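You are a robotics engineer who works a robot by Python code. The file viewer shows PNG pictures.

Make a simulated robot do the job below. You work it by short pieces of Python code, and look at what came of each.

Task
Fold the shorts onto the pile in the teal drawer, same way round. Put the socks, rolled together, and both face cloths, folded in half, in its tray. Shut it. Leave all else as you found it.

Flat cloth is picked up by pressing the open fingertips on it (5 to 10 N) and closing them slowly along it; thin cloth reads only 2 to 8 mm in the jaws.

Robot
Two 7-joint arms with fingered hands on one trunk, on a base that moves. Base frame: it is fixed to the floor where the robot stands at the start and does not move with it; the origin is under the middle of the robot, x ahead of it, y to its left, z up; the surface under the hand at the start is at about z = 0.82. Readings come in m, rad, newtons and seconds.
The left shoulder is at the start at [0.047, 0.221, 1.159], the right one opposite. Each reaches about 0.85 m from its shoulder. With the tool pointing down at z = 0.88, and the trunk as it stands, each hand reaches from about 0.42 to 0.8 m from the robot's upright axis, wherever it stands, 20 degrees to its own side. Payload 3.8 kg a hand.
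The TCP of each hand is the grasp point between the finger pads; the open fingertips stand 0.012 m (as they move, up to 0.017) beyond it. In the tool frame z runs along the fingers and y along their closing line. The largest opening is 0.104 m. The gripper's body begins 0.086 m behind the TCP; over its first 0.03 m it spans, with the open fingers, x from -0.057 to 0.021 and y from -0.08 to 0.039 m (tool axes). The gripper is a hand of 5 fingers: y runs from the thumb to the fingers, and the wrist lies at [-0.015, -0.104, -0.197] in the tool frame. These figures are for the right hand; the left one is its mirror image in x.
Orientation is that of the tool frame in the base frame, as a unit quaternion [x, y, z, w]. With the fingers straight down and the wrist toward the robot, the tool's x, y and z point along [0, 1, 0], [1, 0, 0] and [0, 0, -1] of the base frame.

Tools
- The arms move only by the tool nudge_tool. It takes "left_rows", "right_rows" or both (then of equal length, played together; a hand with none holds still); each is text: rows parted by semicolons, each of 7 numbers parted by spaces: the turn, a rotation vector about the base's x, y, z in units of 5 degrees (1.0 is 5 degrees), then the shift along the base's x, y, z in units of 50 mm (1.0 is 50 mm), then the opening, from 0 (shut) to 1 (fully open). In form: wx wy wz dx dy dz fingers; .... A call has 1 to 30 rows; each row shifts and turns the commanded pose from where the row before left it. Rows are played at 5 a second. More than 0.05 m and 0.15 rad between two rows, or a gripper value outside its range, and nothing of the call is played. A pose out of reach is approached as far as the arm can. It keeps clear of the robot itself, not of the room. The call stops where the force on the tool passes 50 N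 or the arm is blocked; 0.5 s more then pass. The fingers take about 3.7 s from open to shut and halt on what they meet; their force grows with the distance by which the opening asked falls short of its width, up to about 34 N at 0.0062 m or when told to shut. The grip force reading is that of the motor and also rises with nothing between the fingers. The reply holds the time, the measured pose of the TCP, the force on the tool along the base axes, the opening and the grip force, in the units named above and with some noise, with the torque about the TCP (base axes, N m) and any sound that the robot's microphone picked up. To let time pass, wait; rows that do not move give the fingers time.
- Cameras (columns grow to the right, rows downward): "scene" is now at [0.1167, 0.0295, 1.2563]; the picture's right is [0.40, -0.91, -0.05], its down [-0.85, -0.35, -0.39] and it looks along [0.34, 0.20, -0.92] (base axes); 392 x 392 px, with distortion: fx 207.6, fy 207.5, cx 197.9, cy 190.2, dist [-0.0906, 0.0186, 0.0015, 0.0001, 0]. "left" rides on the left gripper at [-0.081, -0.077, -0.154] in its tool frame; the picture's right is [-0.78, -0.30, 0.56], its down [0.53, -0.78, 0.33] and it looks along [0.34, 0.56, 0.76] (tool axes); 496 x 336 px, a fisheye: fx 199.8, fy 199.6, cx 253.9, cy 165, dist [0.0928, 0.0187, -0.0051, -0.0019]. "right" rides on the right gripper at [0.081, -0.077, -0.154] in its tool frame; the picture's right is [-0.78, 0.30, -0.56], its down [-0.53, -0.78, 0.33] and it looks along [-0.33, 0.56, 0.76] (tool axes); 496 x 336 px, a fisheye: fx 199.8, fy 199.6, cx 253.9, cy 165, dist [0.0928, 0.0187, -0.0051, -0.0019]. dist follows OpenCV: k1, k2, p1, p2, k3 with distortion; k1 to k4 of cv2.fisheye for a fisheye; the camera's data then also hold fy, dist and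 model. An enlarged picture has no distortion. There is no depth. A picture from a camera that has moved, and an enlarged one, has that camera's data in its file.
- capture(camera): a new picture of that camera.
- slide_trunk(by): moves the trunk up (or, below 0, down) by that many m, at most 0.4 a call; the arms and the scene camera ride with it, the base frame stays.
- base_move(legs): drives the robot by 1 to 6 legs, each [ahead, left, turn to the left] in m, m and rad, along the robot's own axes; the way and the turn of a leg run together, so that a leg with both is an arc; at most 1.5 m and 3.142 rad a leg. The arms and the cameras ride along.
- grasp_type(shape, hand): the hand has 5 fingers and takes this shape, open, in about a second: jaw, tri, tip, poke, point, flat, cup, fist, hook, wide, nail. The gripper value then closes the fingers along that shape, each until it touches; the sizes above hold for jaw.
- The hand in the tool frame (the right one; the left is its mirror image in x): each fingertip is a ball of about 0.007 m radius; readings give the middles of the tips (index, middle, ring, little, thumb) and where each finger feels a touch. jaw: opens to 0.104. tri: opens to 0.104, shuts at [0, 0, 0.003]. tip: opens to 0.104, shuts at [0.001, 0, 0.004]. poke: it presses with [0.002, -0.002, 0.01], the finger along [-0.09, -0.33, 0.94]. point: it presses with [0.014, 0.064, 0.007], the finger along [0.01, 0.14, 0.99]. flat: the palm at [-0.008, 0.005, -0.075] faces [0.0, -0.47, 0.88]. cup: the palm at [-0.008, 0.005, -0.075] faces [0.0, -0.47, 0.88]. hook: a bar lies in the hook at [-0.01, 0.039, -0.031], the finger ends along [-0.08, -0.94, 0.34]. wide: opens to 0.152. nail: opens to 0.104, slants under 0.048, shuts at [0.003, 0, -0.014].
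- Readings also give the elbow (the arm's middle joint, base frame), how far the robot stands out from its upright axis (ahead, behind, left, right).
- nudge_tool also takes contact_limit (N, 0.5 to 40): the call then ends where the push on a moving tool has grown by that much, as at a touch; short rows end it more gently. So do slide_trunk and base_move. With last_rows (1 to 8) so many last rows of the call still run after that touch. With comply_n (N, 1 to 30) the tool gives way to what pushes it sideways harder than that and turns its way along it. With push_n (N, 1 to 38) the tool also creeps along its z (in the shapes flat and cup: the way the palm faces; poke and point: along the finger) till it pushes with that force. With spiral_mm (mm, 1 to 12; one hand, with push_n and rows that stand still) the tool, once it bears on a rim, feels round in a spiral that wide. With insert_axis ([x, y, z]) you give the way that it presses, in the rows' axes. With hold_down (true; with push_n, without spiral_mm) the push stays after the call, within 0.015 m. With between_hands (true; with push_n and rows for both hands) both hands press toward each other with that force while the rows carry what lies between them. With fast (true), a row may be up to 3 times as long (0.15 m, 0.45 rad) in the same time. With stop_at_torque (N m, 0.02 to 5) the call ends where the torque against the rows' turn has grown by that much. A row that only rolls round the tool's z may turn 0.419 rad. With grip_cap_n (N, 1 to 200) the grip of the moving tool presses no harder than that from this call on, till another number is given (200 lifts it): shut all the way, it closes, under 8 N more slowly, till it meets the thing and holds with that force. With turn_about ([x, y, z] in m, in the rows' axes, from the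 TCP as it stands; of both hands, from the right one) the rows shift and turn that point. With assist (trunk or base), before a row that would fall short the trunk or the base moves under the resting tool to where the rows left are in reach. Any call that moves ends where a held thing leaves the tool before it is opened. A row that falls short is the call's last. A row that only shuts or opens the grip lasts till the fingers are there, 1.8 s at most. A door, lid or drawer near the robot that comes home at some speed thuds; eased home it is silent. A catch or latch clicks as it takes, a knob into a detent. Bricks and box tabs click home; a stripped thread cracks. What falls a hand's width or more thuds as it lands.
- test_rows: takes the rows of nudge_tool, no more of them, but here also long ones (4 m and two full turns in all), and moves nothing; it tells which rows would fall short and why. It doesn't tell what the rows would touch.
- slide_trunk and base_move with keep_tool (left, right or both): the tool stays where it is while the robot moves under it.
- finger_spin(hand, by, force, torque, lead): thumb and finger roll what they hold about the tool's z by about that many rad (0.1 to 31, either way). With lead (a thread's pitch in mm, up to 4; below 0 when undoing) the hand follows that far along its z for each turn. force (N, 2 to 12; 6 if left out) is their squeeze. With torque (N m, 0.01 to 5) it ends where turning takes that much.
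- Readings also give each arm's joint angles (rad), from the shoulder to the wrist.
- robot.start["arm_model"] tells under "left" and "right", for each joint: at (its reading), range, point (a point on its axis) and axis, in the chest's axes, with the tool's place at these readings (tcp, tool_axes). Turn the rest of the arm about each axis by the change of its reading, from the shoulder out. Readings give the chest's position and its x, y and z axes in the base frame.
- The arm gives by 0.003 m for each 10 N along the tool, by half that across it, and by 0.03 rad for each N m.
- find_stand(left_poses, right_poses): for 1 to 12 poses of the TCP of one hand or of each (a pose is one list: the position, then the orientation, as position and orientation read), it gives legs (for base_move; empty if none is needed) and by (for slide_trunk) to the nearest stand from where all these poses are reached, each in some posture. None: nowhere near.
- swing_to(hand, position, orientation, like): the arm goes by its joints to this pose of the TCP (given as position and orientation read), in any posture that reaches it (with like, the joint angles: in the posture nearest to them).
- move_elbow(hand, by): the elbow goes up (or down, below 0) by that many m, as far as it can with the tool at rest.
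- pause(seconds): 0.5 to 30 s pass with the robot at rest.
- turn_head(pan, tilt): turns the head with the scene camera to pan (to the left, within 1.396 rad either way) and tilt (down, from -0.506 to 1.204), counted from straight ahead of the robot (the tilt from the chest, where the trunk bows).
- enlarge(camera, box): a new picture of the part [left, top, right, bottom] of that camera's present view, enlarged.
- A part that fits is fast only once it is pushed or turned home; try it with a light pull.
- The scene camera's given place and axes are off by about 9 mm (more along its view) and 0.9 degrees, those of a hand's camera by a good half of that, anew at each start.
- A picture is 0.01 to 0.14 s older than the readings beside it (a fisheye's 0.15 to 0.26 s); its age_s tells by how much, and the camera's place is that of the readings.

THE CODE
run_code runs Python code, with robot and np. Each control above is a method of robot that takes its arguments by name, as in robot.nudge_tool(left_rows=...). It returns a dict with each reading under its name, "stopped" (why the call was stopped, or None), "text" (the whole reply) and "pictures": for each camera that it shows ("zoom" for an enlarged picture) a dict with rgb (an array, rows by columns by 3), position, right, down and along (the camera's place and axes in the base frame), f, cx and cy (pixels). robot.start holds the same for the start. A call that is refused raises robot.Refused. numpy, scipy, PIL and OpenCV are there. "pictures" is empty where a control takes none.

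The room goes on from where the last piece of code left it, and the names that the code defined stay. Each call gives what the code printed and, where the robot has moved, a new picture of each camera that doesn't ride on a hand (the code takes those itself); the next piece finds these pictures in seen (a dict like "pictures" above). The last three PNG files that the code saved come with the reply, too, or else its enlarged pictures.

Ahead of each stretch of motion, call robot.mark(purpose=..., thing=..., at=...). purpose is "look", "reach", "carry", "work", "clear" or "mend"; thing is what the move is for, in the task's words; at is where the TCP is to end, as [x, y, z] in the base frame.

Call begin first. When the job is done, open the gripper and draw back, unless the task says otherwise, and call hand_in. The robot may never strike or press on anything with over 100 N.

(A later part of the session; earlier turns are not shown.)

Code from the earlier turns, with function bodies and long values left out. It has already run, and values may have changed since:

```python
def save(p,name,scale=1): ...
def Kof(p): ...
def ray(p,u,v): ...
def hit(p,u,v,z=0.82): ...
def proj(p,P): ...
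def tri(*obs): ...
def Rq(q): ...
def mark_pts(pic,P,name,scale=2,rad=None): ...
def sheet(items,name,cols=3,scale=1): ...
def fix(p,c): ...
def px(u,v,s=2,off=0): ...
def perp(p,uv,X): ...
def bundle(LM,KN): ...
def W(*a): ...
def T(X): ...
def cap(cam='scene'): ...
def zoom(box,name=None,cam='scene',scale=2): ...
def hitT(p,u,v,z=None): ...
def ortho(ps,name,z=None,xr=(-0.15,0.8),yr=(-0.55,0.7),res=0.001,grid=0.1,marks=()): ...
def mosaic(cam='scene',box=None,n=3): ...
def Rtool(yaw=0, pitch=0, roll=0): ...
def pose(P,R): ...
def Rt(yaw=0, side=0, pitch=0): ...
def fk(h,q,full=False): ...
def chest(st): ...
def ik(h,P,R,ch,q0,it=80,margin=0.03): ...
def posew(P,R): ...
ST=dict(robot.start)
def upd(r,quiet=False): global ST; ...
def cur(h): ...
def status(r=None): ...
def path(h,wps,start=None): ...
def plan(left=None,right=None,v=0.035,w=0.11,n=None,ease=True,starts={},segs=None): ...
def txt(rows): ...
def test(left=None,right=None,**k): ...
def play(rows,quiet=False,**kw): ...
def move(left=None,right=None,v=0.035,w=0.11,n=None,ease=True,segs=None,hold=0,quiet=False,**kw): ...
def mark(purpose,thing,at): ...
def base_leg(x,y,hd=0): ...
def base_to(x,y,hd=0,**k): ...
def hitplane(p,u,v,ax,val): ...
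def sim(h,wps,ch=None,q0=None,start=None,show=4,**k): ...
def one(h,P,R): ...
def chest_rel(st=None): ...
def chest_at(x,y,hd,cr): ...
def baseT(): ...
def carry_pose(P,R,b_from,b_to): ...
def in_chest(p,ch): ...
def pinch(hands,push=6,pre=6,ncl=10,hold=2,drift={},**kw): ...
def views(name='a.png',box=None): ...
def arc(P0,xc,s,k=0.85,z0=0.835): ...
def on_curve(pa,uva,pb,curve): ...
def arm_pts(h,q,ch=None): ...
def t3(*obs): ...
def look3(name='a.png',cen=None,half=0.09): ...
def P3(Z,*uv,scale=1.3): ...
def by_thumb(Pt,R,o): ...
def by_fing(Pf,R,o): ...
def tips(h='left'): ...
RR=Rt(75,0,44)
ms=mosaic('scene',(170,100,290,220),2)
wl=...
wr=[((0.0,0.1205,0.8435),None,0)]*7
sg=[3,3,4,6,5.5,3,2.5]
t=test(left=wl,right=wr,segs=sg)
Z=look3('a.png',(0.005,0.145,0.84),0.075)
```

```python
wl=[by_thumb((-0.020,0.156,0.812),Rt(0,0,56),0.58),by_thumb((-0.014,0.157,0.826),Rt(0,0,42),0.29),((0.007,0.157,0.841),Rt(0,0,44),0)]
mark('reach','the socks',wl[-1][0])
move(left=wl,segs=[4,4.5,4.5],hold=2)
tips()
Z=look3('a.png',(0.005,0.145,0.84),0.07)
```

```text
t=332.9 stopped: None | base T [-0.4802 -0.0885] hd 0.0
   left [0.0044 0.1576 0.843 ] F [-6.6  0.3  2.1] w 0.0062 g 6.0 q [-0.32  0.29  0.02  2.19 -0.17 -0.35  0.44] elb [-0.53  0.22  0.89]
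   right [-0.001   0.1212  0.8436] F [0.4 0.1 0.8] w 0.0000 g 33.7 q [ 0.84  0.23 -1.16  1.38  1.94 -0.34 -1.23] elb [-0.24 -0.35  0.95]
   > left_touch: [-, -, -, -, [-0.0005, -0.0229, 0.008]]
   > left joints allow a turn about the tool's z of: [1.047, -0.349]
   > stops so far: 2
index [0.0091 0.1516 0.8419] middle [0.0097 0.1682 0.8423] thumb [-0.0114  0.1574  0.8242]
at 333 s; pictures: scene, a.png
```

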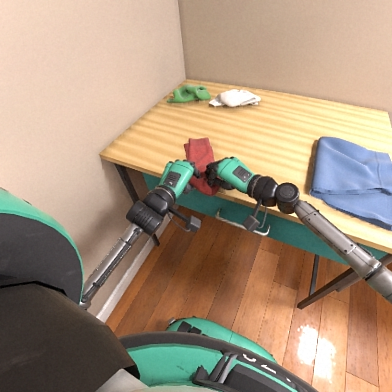

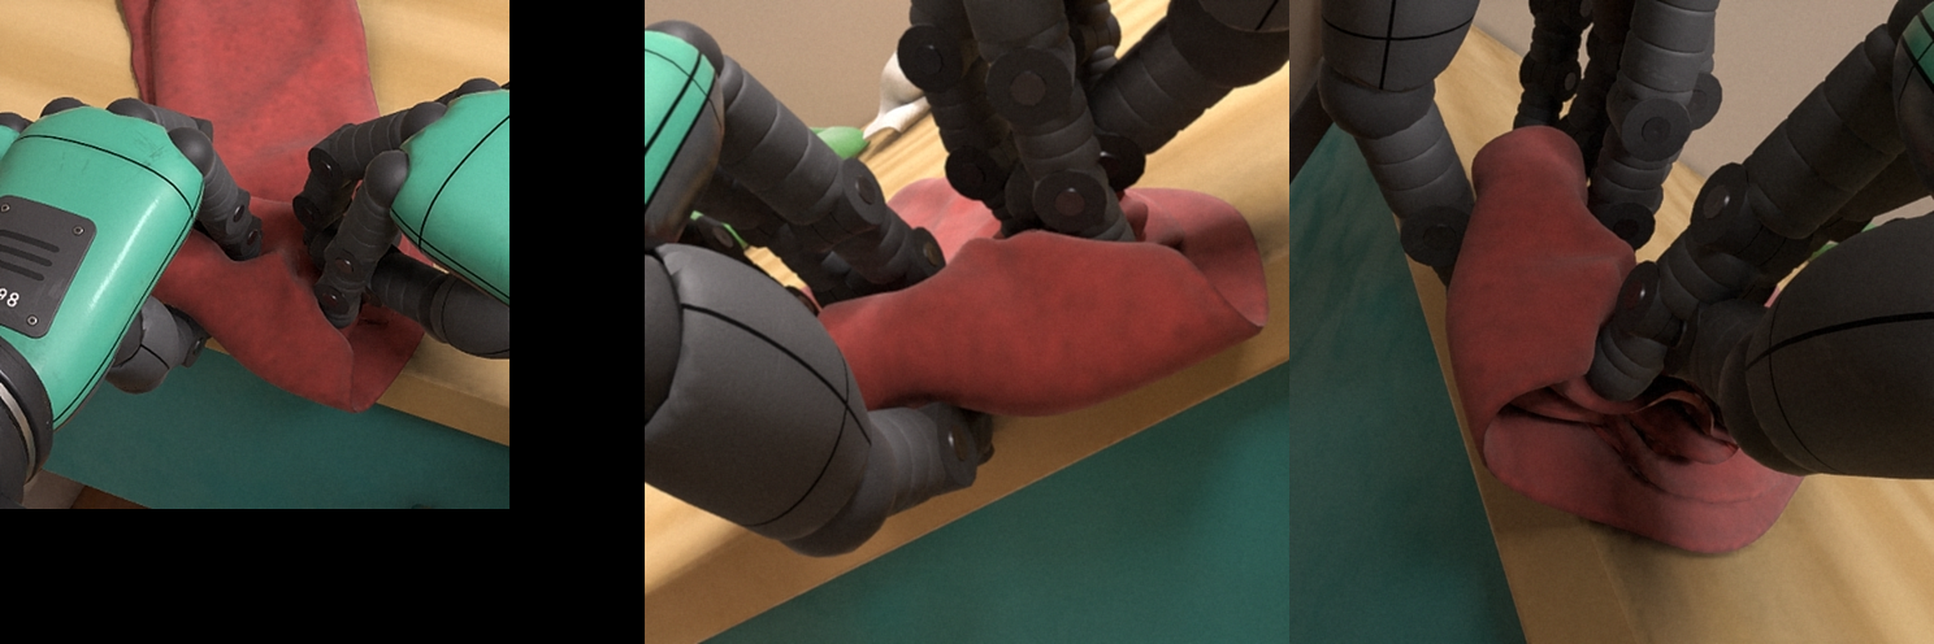

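```python
mark('work','the socks',(0.026,0.166,0.864))
move(left=[((0.0,0.157,0.849),Rt(0,0,44),0)],n=2,ease=False,hold=2)
wl=[((-0.005,0.157,0.85),Rt(0,0,45),0),((-0.055,0.157,0.856),Rt(0,0,46),0),((-0.042,0.158,0.884),Rt(4,0,12),0),((-0.01,0.161,0.886),Rt(10,0,-17),0),((0.026,0.166,0.864),Rt(15,0,-32),0)]
wr=[((-0.002,0.105,0.868),RR,0),((0.0,0.06,0.89),RR,0),((0.0,0.05,0.90),RR,0),((0.003,0.06,0.90),RR,0),((0.005,0.08,0.90),RR,0)]
sg=[2.5,3.5,6,5.5,4]
t=test(left=wl,right=wr,segs=sg)
if 'every row' in t['text'] and ST['left_gripper_force']>20:
    move(left=wl,right=wr,segs=sg)
tips()
Z=look3('a.png',(0.01,0.15,0.85),0.08)
ortho(mosaic('left',(60,0,400,300),2),'c.png',z=0.825,xr=(-0.1,0.3),yr=(-0.0,0.35),res=0.0005,grid=0.05)
```

```text
t=333.9 stopped: None | base T [-0.48   -0.0885] hd 0.0
   left [0.003  0.1565 0.8472] F [-0.3  0.5 -0.4] w 0.0000 g 4.5 q [-0.34  0.27  0.02  2.2  -0.19 -0.34  0.44] elb [-0.54  0.21  0.89]
   right [0.0001 0.1212 0.8435] F [-0.1 -0.2  1.4] w 0.0000 g 33.2 q [ 0.84  0.23 -1.16  1.38  1.94 -0.34 -1.23] elb [-0.24 -0.35  0.95]
   > left_touch: [-, -, -, -, [0.002, -0.0248, 0.0118]]
   > left joints allow a turn about the tool's z of: [1.047, -0.175]
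   > stops so far: 2
23 rows: every row is in reach
left fingertips at the last pose, as now bent (base frame): [[0.338, 0.335, 0.859], [0.331, 0.351, 0.859], [0.326, 0.366, 0.863], [0.328, 0.382, 0.873], [0.317, 0.333, 0.872]]
right fingertips at the last pose, as now bent (base frame): [[0.319, 0.248, 0.894], [0.339, 0.265, 0.902], [0.353, 0.25, 0.899], [0.367, 0.24, 0.91], [0.332, 0.256, 0.907]]
index [0.007  0.1495 0.8459] middle [0.0079 0.168  0.8442] thumb [-0.0107  0.1563  0.8287]
at 334 s; pictures: scene, a.png, c.png
```

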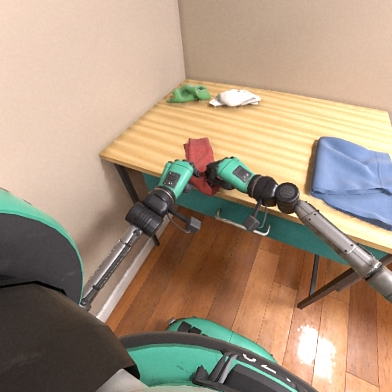

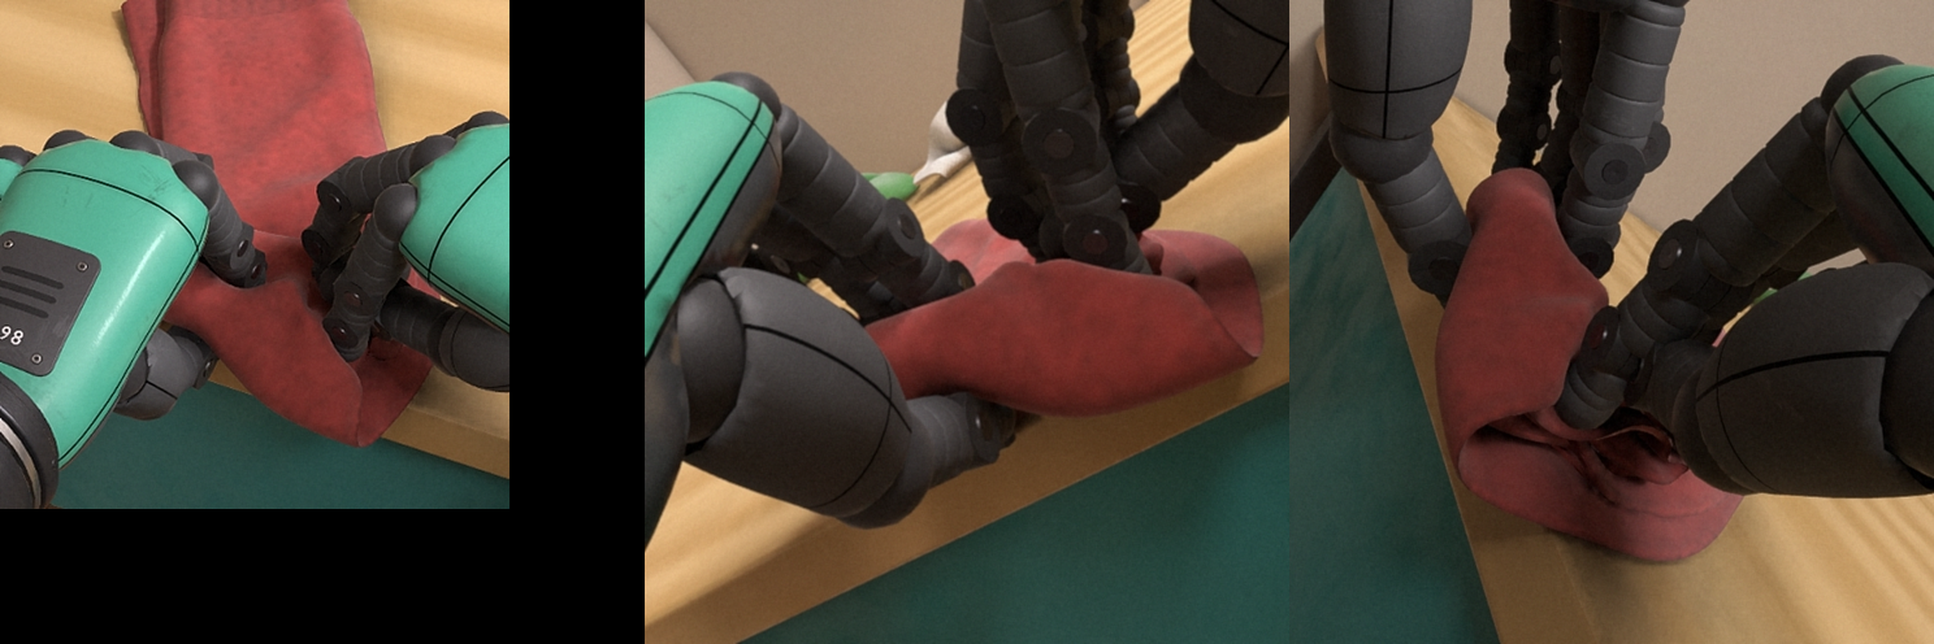

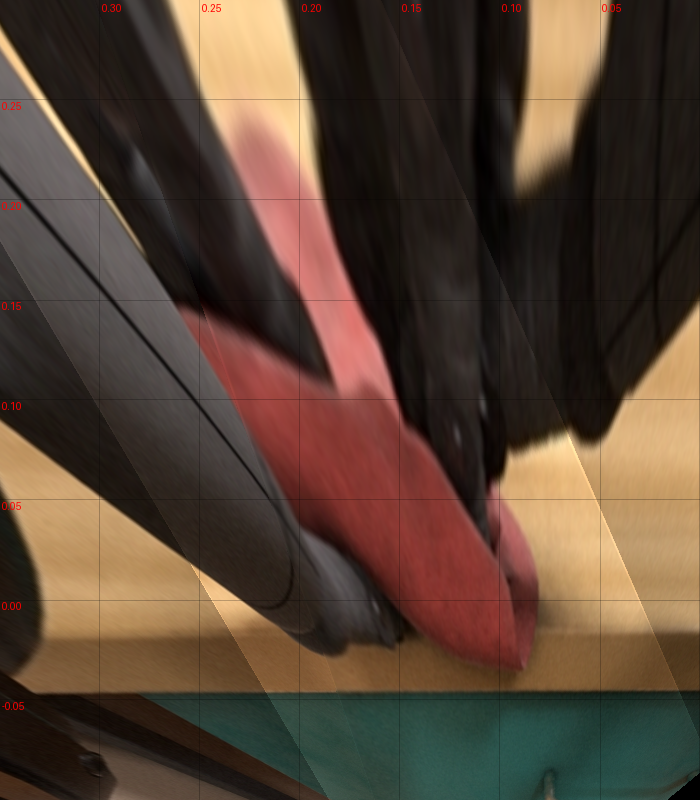

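```python
move(left=[((0.001,0.157,0.854),Rt(0,0,44),0)],right=[((-0.001,0.118,0.851),RR,0)],n=2,ease=False,hold=3)
tips()
wl=[((-0.005,0.157,0.855),Rt(0,0,45),0),((-0.057,0.157,0.858),Rt(0,0,46),0),((-0.042,0.158,0.884),Rt(4,0,12),0),((-0.01,0.161,0.886),Rt(10,0,-17),0),((0.026,0.166,0.864),Rt(15,0,-32),0)]
sg=[2,3.5,6,5.5,4]
if ST['left_gripper_force']>20:
    move(left=wl,right=wr,segs=sg)
    tips()
Z=look3('a.png',(0.01,0.15,0.85),0.08)
ortho(mosaic('left',(60,0,400,300),2),'c.png',z=0.825,xr=(-0.1,0.3),yr=(-0.0,0.35),res=0.0005,grid=0.05)
```

```text
t=335.7 stopped: None | base T [-0.4801 -0.0885] hd 0.0
   left [0.0016 0.1573 0.8541] F [-0.   0.6 -0.4] w 0.0000 g 14.2 q [-0.34  0.28  0.02  2.22 -0.18 -0.36  0.44] elb [-0.54  0.21  0.9 ]
   right [-0.0009  0.1186  0.8509] F [0.1 0.3 0.5] w 0.0000 g 34.1 q [ 0.86  0.25 -1.18  1.41  1.92 -0.33 -1.18] elb [-0.23 -0.36  0.95]
   > left joints allow a turn about the tool's z of: [1.047, -0.349]
   > right joints allow a turn about the tool's z of: [0.175, -2.618]
   > stops so far: 2
index [0.0058 0.1502 0.8524] middle [0.0075 0.1693 0.8525] thumb [-0.0098  0.1572  0.8376]
at 336 s; pictures: scene, a.png, c.png
```

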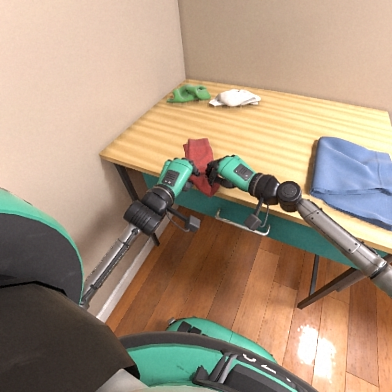

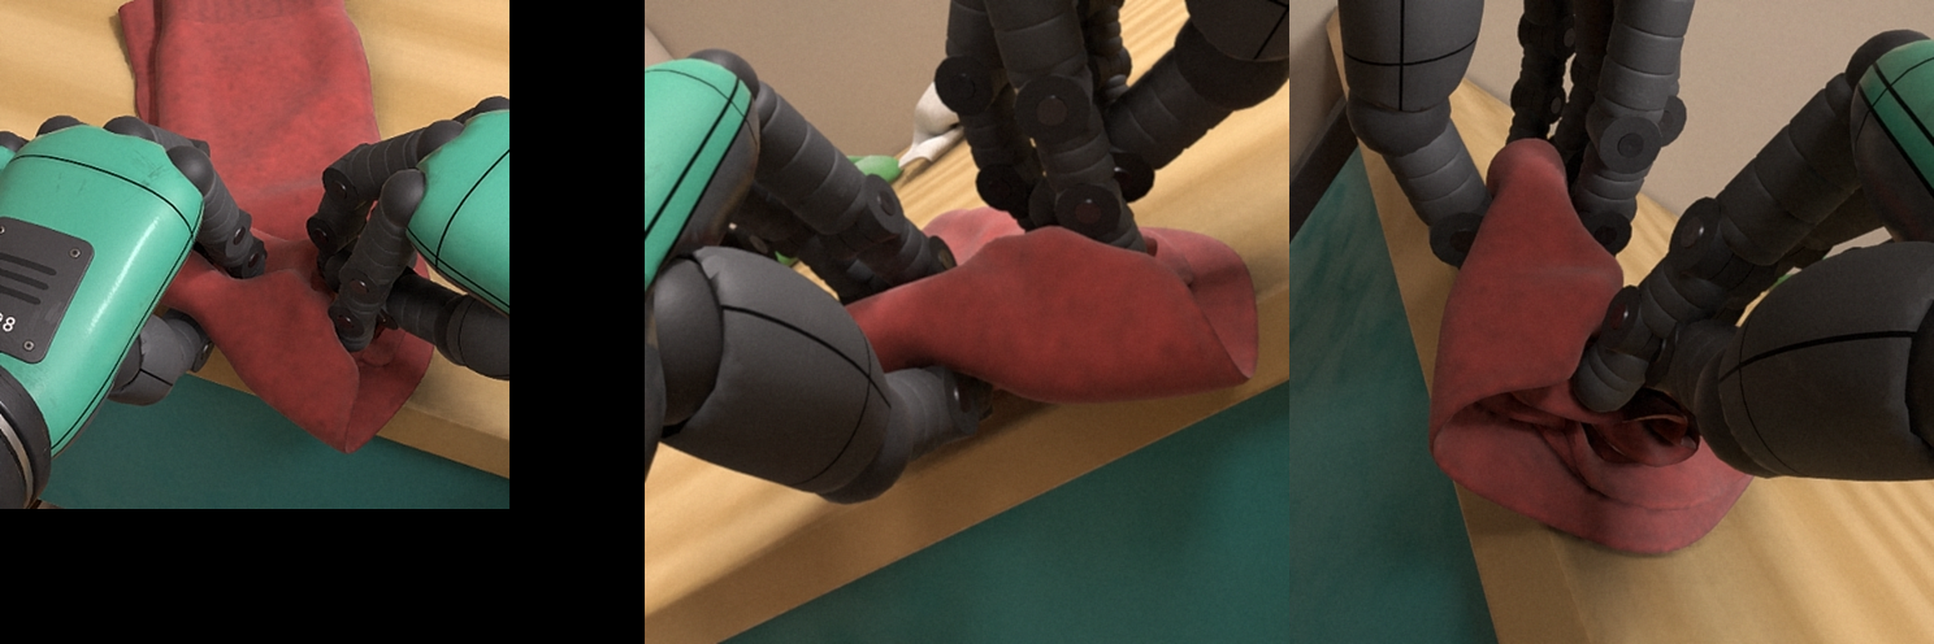

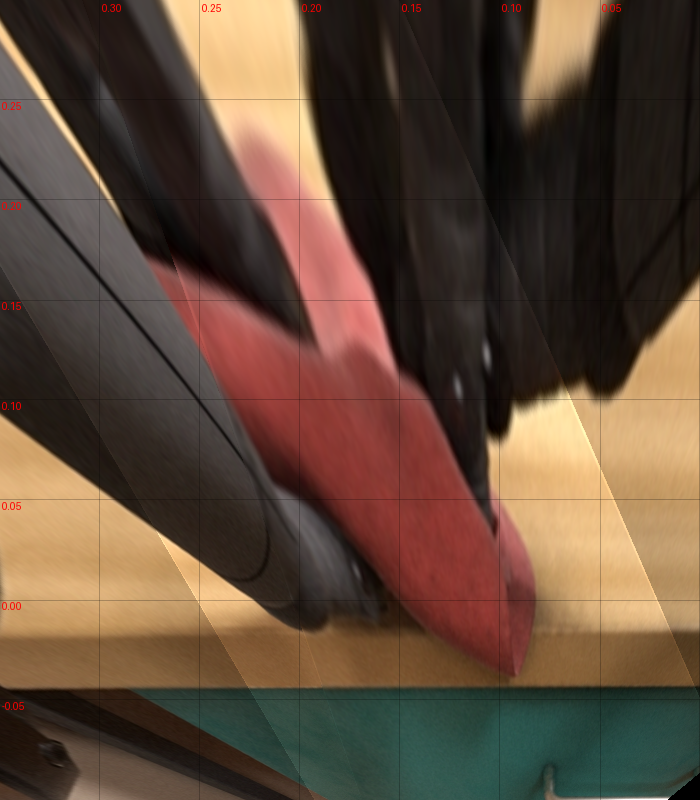

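```python
move(left=wl,right=wr,segs=sg)
tips()
Z=look3('a.png',(0.01,0.15,0.85),0.08)
ortho(mosaic('left',(60,0,400,300),2),'c.png',z=0.825,xr=(-0.1,0.3),yr=(-0.0,0.35),res=0.0005,grid=0.05)
```

```text
t=340.8 stopped: None | base T [-0.4801 -0.0885] hd 0.0
   left [0.0252 0.1651 0.8637] F [-0.6  0.6  0.3] w 0.0000 g 33.9 q [ 0.72  0.35 -0.18  1.57  0.41 -2.02  0.44] elb [-0.26  0.23  0.95]
   right [0.0044 0.0797 0.8998] F [ 0.2  0.1 -0.1] w 0.0000 g 2.9 q [ 0.97  0.41 -1.22  1.59  1.89 -0.32 -0.99] elb [-0.22 -0.4   0.98]
   > left joints allow a turn about the tool's z of: [1.745, -1.745]
   > right joints allow a turn about the tool's z of: [0.0, -2.618]
   > stops so far: 2
index [0.0265 0.1593 0.8594] middle [0.0203 0.1759 0.8584] thumb [0.0095 0.1611 0.8707]
at 342 s; pictures: scene, a.png, c.png
```

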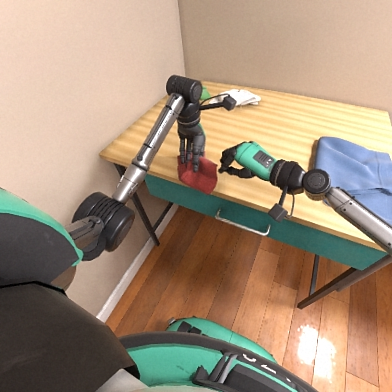

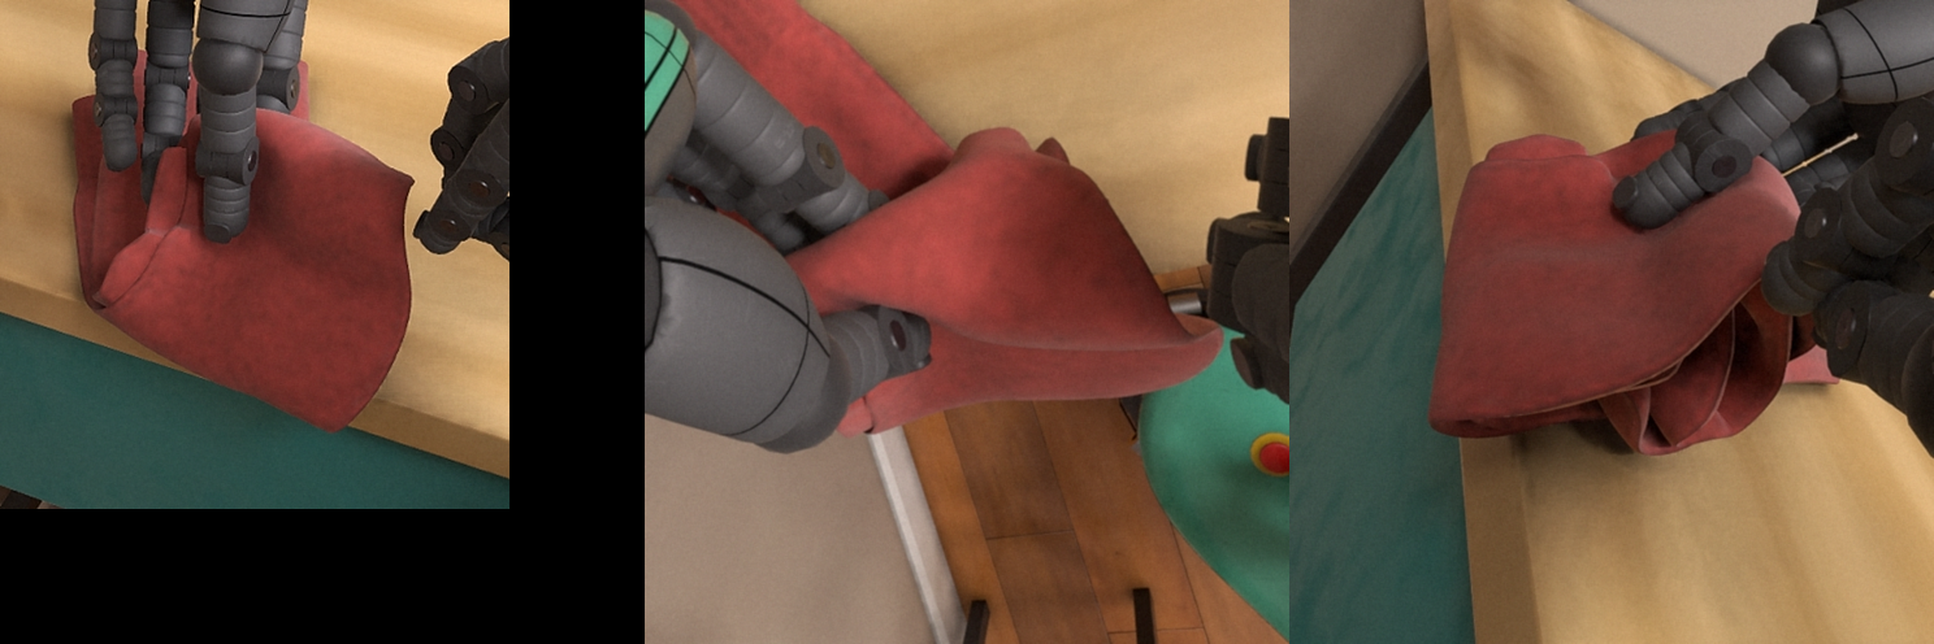

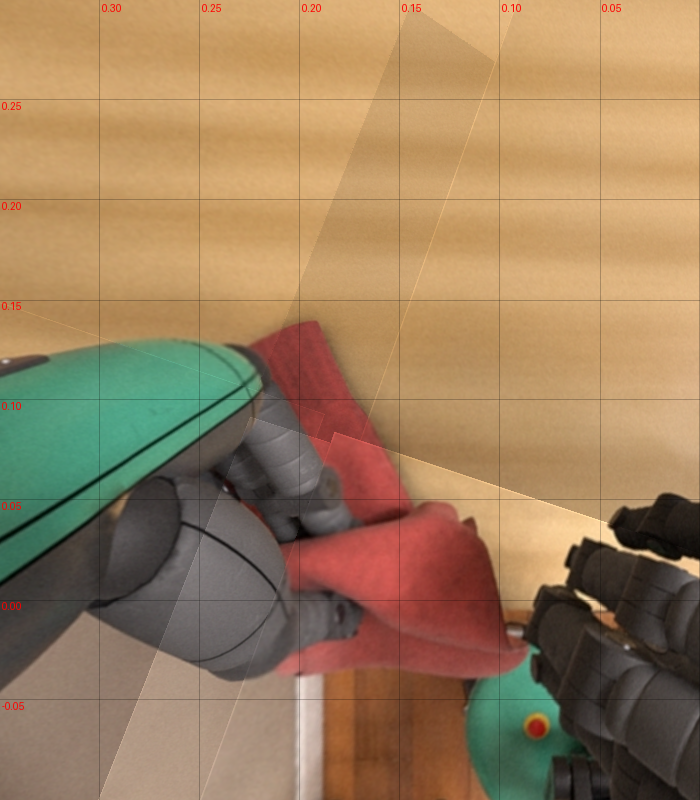

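```python
mark('work','the socks',(0.014,0.14,0.846))
move(right=[((0.010,0.118,0.90),RR,0),((0.014,0.140,0.872),RR,0)],left=[((0.028,0.173,0.861),Rt(19,0,-31),0),((0.03,0.179,0.857),Rt(22,0,-30),0)],segs=[2.5,3],quiet=True)
r=move(right=[((0.014,0.141,0.836),None,0)],n=8,ease=False,contact_limit=2.5)
tips('right')
Z=look3('a.png',(0.015,0.16,0.84),0.08)
ortho(mosaic('left',(60,0,400,300),2),'c.png',z=0.825,xr=(-0.1,0.3),yr=(-0.0,0.35),res=0.0005,grid=0.05)
```

```text
t=345.1 stopped: stopped in row 6 (right hand): the force on the tool changed by as much as was asked; the commanded pose now lies on the row's line, as far along as the tool got | base T [-0.4801 -0.0885] hd 0.0
   left [0.0307 0.1796 0.8562] F [-0.4  1.6 -0.8] w 0.0000 g 33.7 q [ 0.69  0.36 -0.14  1.58  0.37 -1.98  0.51] elb [-0.26  0.23  0.94]
   right [0.0146 0.1398 0.8564] F [ 0.5 -0.9  1.2] w 0.0000 g 34.3 q [ 0.88  0.16 -1.14  1.3   1.91 -0.36 -1.22] elb [-0.23 -0.33  0.95]
   > right joints allow a turn about the tool's z of: [0.175, -2.269]
   > stops so far: 2
   > stopped in row 6 (right hand): the force on the tool changed by as much as was asked; the commanded pose now lies on the row's line, as far along as the tool got
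index [0.0091 0.1374 0.8507] middle [0.0272 0.1486 0.858 ] thumb [0.019  0.1419 0.8608]
at 346 s; pictures: scene, a.png, c.png
```

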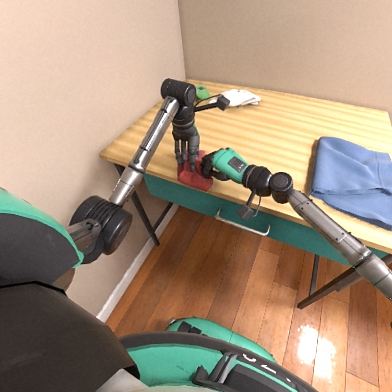

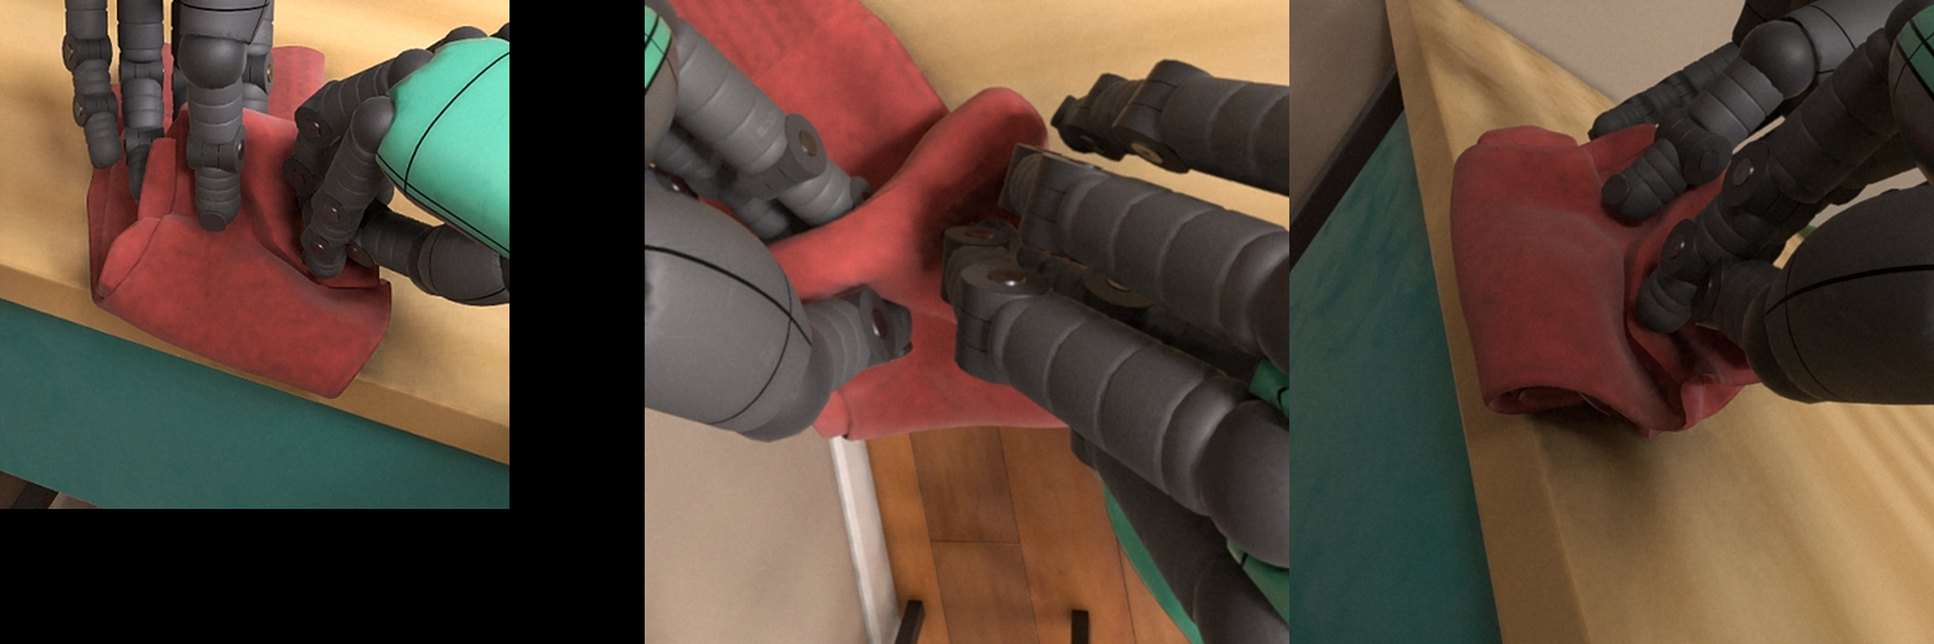

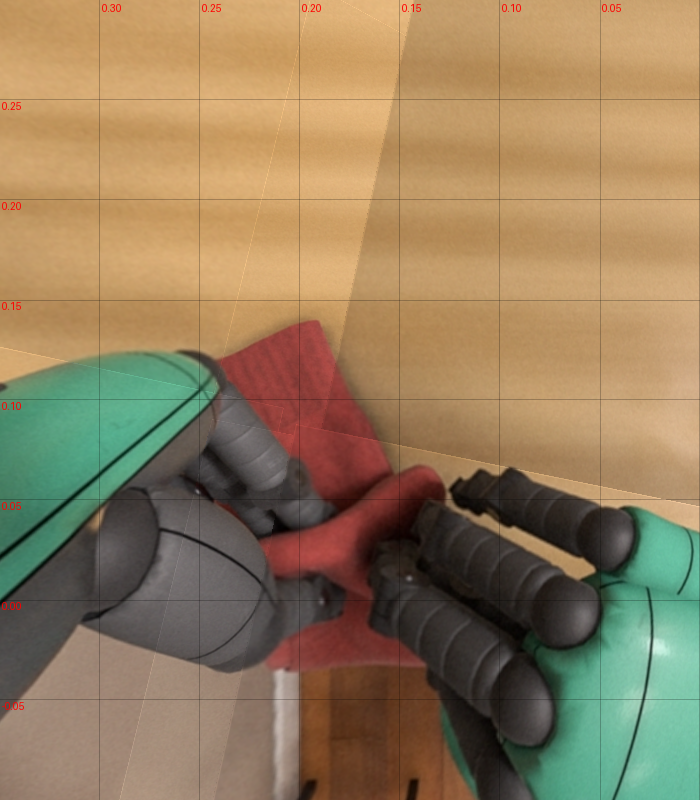

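```python
wl=[((0.022,0.179,0.855),Rt(22,0,-30),0),((0.03,0.183,0.862),Rt(22,0,-28),0.2),((0.052,0.195,0.895),Rt(18,0,-15),0.45),((-0.006,0.187,0.92),Rt(10,0,25),0.72),
    by_thumb((-0.072,0.174,0.83),Rt(5,0,55),0.92),by_thumb((-0.044,0.174,0.795),Rt(5,0,63),0.95),by_thumb((-0.023,0.175,0.80),Rt(5,0,62),0.92)]
wr=[((0.008,0.140,0.852),None,0)]+[((0.008,0.140,0.8495),None,0)]*6
sg=[2.5,3.5,4,6,5.5,3,2.5]
t=test(left=wl,right=wr,segs=sg)
if 'every row' in t['text']:
    mark('reach','the socks',wl[-1][0])
    move(left=wl,right=wr,segs=sg)
tips()
Z=look3('a.png',(0.01,0.165,0.84),0.08)
```

```text
29 rows: every row is in reach
left fingertips at the last pose, as now bent (base frame): [[0.316, 0.344, 0.85], [0.313, 0.36, 0.849], [0.306, 0.376, 0.85], [0.292, 0.388, 0.858], [0.304, 0.348, 0.833]]
right fingertips at the last pose, as now bent (base frame): [[0.316, 0.31, 0.845], [0.333, 0.323, 0.851], [0.349, 0.31, 0.849], [0.362, 0.3, 0.86], [0.325, 0.316, 0.854]]
t=354.2 stopped: None | base T [-0.4801 -0.0885] hd 0.0
   left [0.0011 0.1771 0.8499] F [-0.9  0.3 -0.7] w 0.0946 g 0.0 q [-0.35 -0.05  0.15  2.04 -0.36  0.19  0.38] elb [-0.55  0.12  0.89]
   right [0.0074 0.1408 0.8497] F [0.1 0.3 0.1] w 0.0000 g 33.9 q [ 0.86  0.16 -1.15  1.31  1.9  -0.35 -1.22] elb [-0.23 -0.33  0.95]
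   > left joints allow a turn about the tool's z of: [1.571, 0.0]
   > right joints allow a turn about the tool's z of: [0.175, -2.269]
   > stops so far: 2
index [0.0311 0.1736 0.8944] middle [0.029  0.1904 0.8971] thumb [-0.0243  0.1752  0.7998]
at 354 s; pictures: scene, a.png
```

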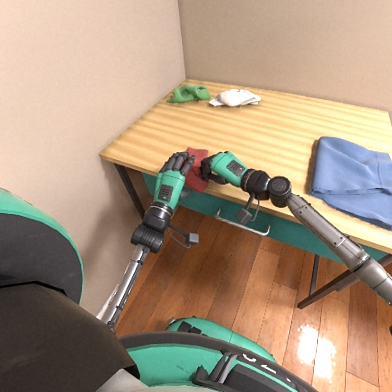

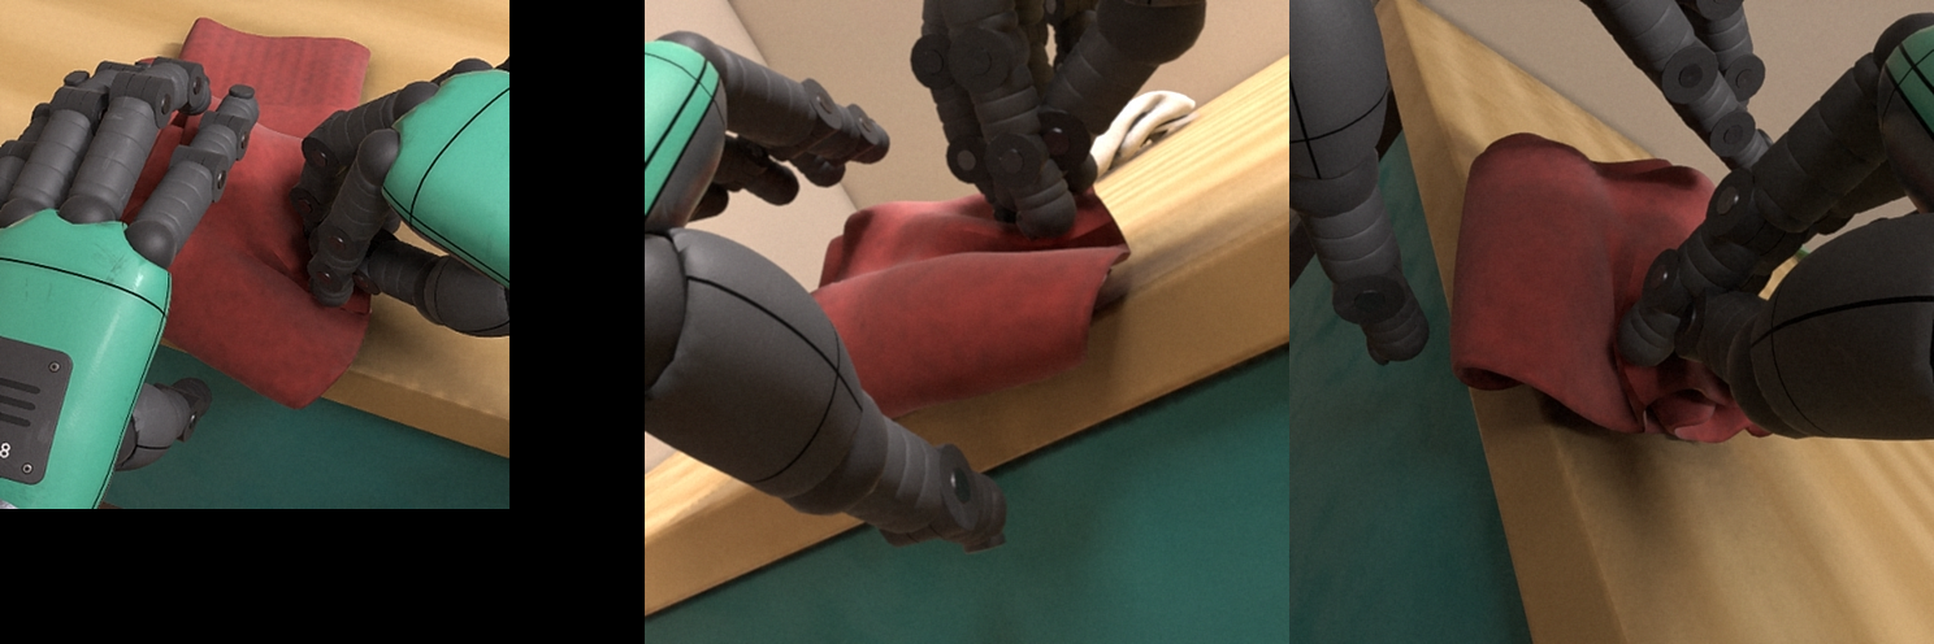

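```python
wl=[by_thumb((-0.022,0.175,0.815),Rt(8,0,58),0.7),by_thumb((-0.015,0.176,0.833),Rt(12,0,45),0.42),((0.014,0.18,0.846),Rt(15,0,44),0)]
mark('reach','the socks',wl[-1][0])
move(left=wl,segs=[3.5,4.5,6],hold=3)
tips()
Z=look3('a.png',(0.015,0.165,0.845),0.075)
```

```text
t=358.5 stopped: None | base T [-0.4801 -0.0885] hd 0.0
   left [0.0141 0.1799 0.847 ] F [-0.9  0.9  1.4] w 0.0000 g 33.8 q [-0.27 -0.02  0.03  2.17 -0.59 -0.42  0.58] elb [-0.52  0.13  0.88]
   right [0.0073 0.1405 0.8499] F [0.6 0.1 0.3] w 0.0000 g 34.3 q [ 0.86  0.16 -1.14  1.31  1.9  -0.35 -1.23] elb [-0.23 -0.33  0.95]
   > left joints allow a turn about the tool's z of: [1.396, 0.0]
   > stops so far: 2
index [0.0236 0.1767 0.8477] middle [0.0173 0.1929 0.8478] thumb [0.0075 0.1778 0.8363]
at 358 s; pictures: scene, a.png
```

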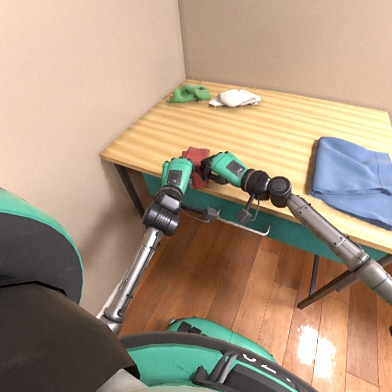

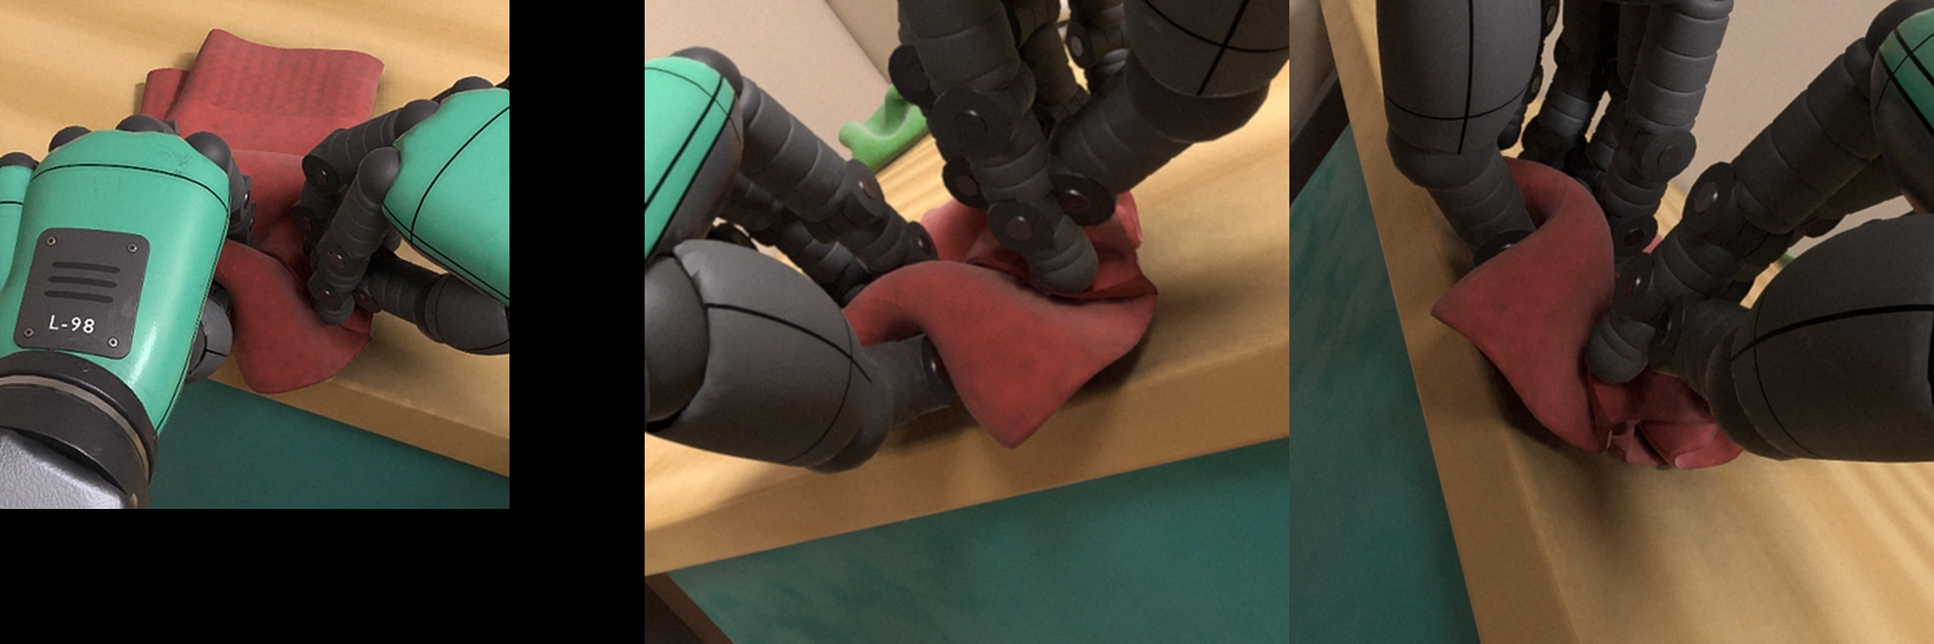

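```python
wl=[((0.011,0.179,0.85),Rt(15,0,44),0),((-0.003,0.176,0.862),Rt(16,0,38),0),((0.014,0.186,0.886),Rt(19,0,10),0),((0.05,0.202,0.89),Rt(23,0,-15),0),((0.088,0.217,0.869),Rt(26,0,-32),0)]
wr=[((0.006,0.122,0.876),RR,0),((0.008,0.085,0.895),RR,0),((0.02,0.08,0.905),RR,0),((0.04,0.09,0.905),Rt(70,0,42),0),((0.06,0.11,0.905),Rt(66,0,42),0)]
sg=[2.5,2.5,5,5,4]
t=test(left=wl,right=wr,segs=sg)
if 'every row' in t['text']:
    mark('work','the socks',wl[-1][0])
    move(left=wl,right=wr,segs=sg)
tips()
Z=look3('a.png',(0.08,0.205,0.85),0.085)
ortho(mosaic('left',(60,0,400,300),2),'c.png',z=0.825,xr=(-0.1,0.3),yr=(0.05,0.4),res=0.0005,grid=0.05)
```

```text
21 rows: every row is in reach
left fingertips at the last pose, as now bent (base frame): [[0.398, 0.393, 0.861], [0.39, 0.407, 0.861], [0.377, 0.421, 0.868], [0.377, 0.438, 0.878], [0.383, 0.39, 0.872]]
right fingertips at the last pose, as now bent (base frame): [[0.371, 0.286, 0.901], [0.39, 0.297, 0.906], [0.404, 0.281, 0.904], [0.415, 0.27, 0.915], [0.382, 0.29, 0.909]]
t=365.3 stopped: None | base T [-0.4801 -0.0885] hd 0.0
   left [0.0876 0.217  0.8684] F [-0.6  0.2  0.6] w 0.0000 g 34.2 q [ 0.93  0.23  0.01  1.19  0.13 -1.92  0.33] elb [-0.21  0.2   0.98]
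   right [0.0598 0.1101 0.9044] F [ 0.3  0.6 -0.1] w 0.0000 g 3.2 q [ 1.23  0.3  -1.48  1.41  1.52 -0.07 -0.38] elb [-0.18 -0.37  1.03]
   > left joints allow a turn about the tool's z of: [1.222, -1.047]
   > right joints allow a turn about the tool's z of: [0.0, 0.0]
   > stops so far: 2
index [0.093  0.2114 0.8611] middle [0.0855 0.2255 0.8621] thumb [0.0778 0.2097 0.8719]
at 366 s; pictures: scene, a.png, c.png
```

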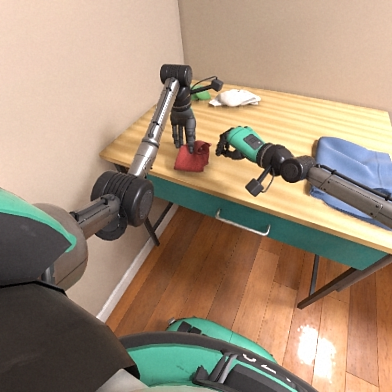

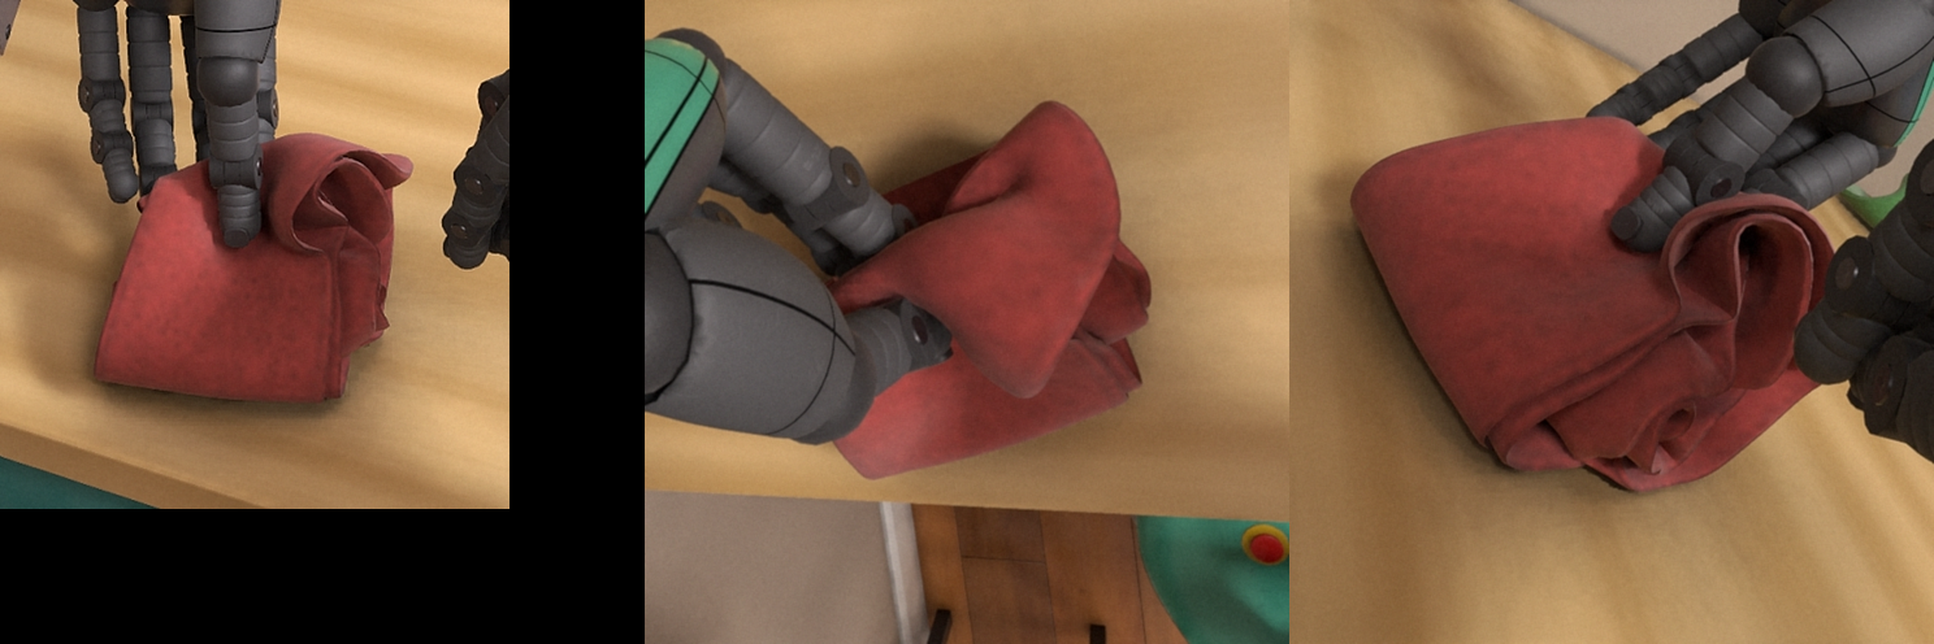

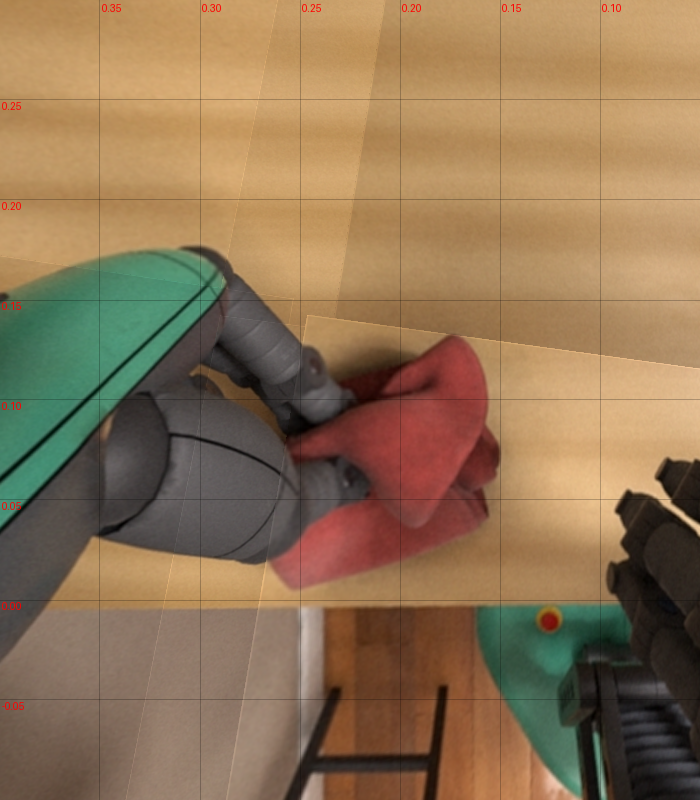

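```python
RR2=Rt(66,0,42)
mark('work','the socks',(0.058,0.18,0.85))
move(right=[((0.058,0.155,0.895),RR2,0),((0.058,0.180,0.872),RR2,0)],left=[((0.092,0.219,0.865),Rt(26,0,-32),0),((0.096,0.221,0.859),Rt(26,0,-32),0)],segs=[2.5,3],quiet=True)
r=move(right=[((0.058,0.181,0.846),None,0)],n=6,ease=False,contact_limit=2.0)
wl=[((0.104,0.226,0.864),Rt(26,0,-30),0.22),((0.135,0.242,0.888),Rt(25,0,-20),0.4),((0.105,0.238,0.915),Rt(24,0,3),0.4)]
mark('clear','the socks',wl[-1][0])
move(left=wl,segs=[3.5,3.5,4])
Z=look3('a.png',(0.075,0.205,0.845),0.085)
```

```text
t=370.2 stopped: stopped in row 6 (right hand): the force on the tool changed by as much as was asked; the commanded pose now lies on the row's line, as far along as the tool got | base T [-0.4801 -0.0885] hd 0.0
   left [0.0961 0.2207 0.8586] F [-0.5  0.5  0.9] w 0.0000 g 34.0 q [ 0.95  0.23  0.01  1.12  0.13 -1.87  0.33] elb [-0.21  0.2   0.99]
   right [0.0581 0.1814 0.8485] F [ 0.2 -0.2  1.7] w 0.0000 g 34.3 q [ 0.97 -0.02 -1.22  1.07  1.74 -0.2  -1.  ] elb [-0.21 -0.28  0.97]
   > right joints allow a turn about the tool's z of: [0.0, -0.873]
   > stops so far: 2
   > stopped in row 6 (right hand): the force on the tool changed by as much as was asked; the commanded pose now lies on the row's line, as far along as the tool got
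t=373.3 stopped: None | base T [-0.4801 -0.0885] hd 0.0
   left [0.105  0.2385 0.9155] F [-0.3  0.3  0.1] w 0.0417 g 0.1 q [ 0.61  0.29  0.    1.77  0.02 -1.6   0.38] elb [-0.28  0.22  0.92]
   right [0.0581 0.1815 0.8484] F [0.3 0.1 0.7] w 0.0000 g 34.4 q [ 0.97 -0.02 -1.22  1.06  1.74 -0.2  -1.  ] elb [-0.21 -0.28  0.97]
   > left joints allow a turn about the tool's z of: [2.443, -2.269]
   > stops so far: 2
at 373 s; pictures: scene, a.png
```

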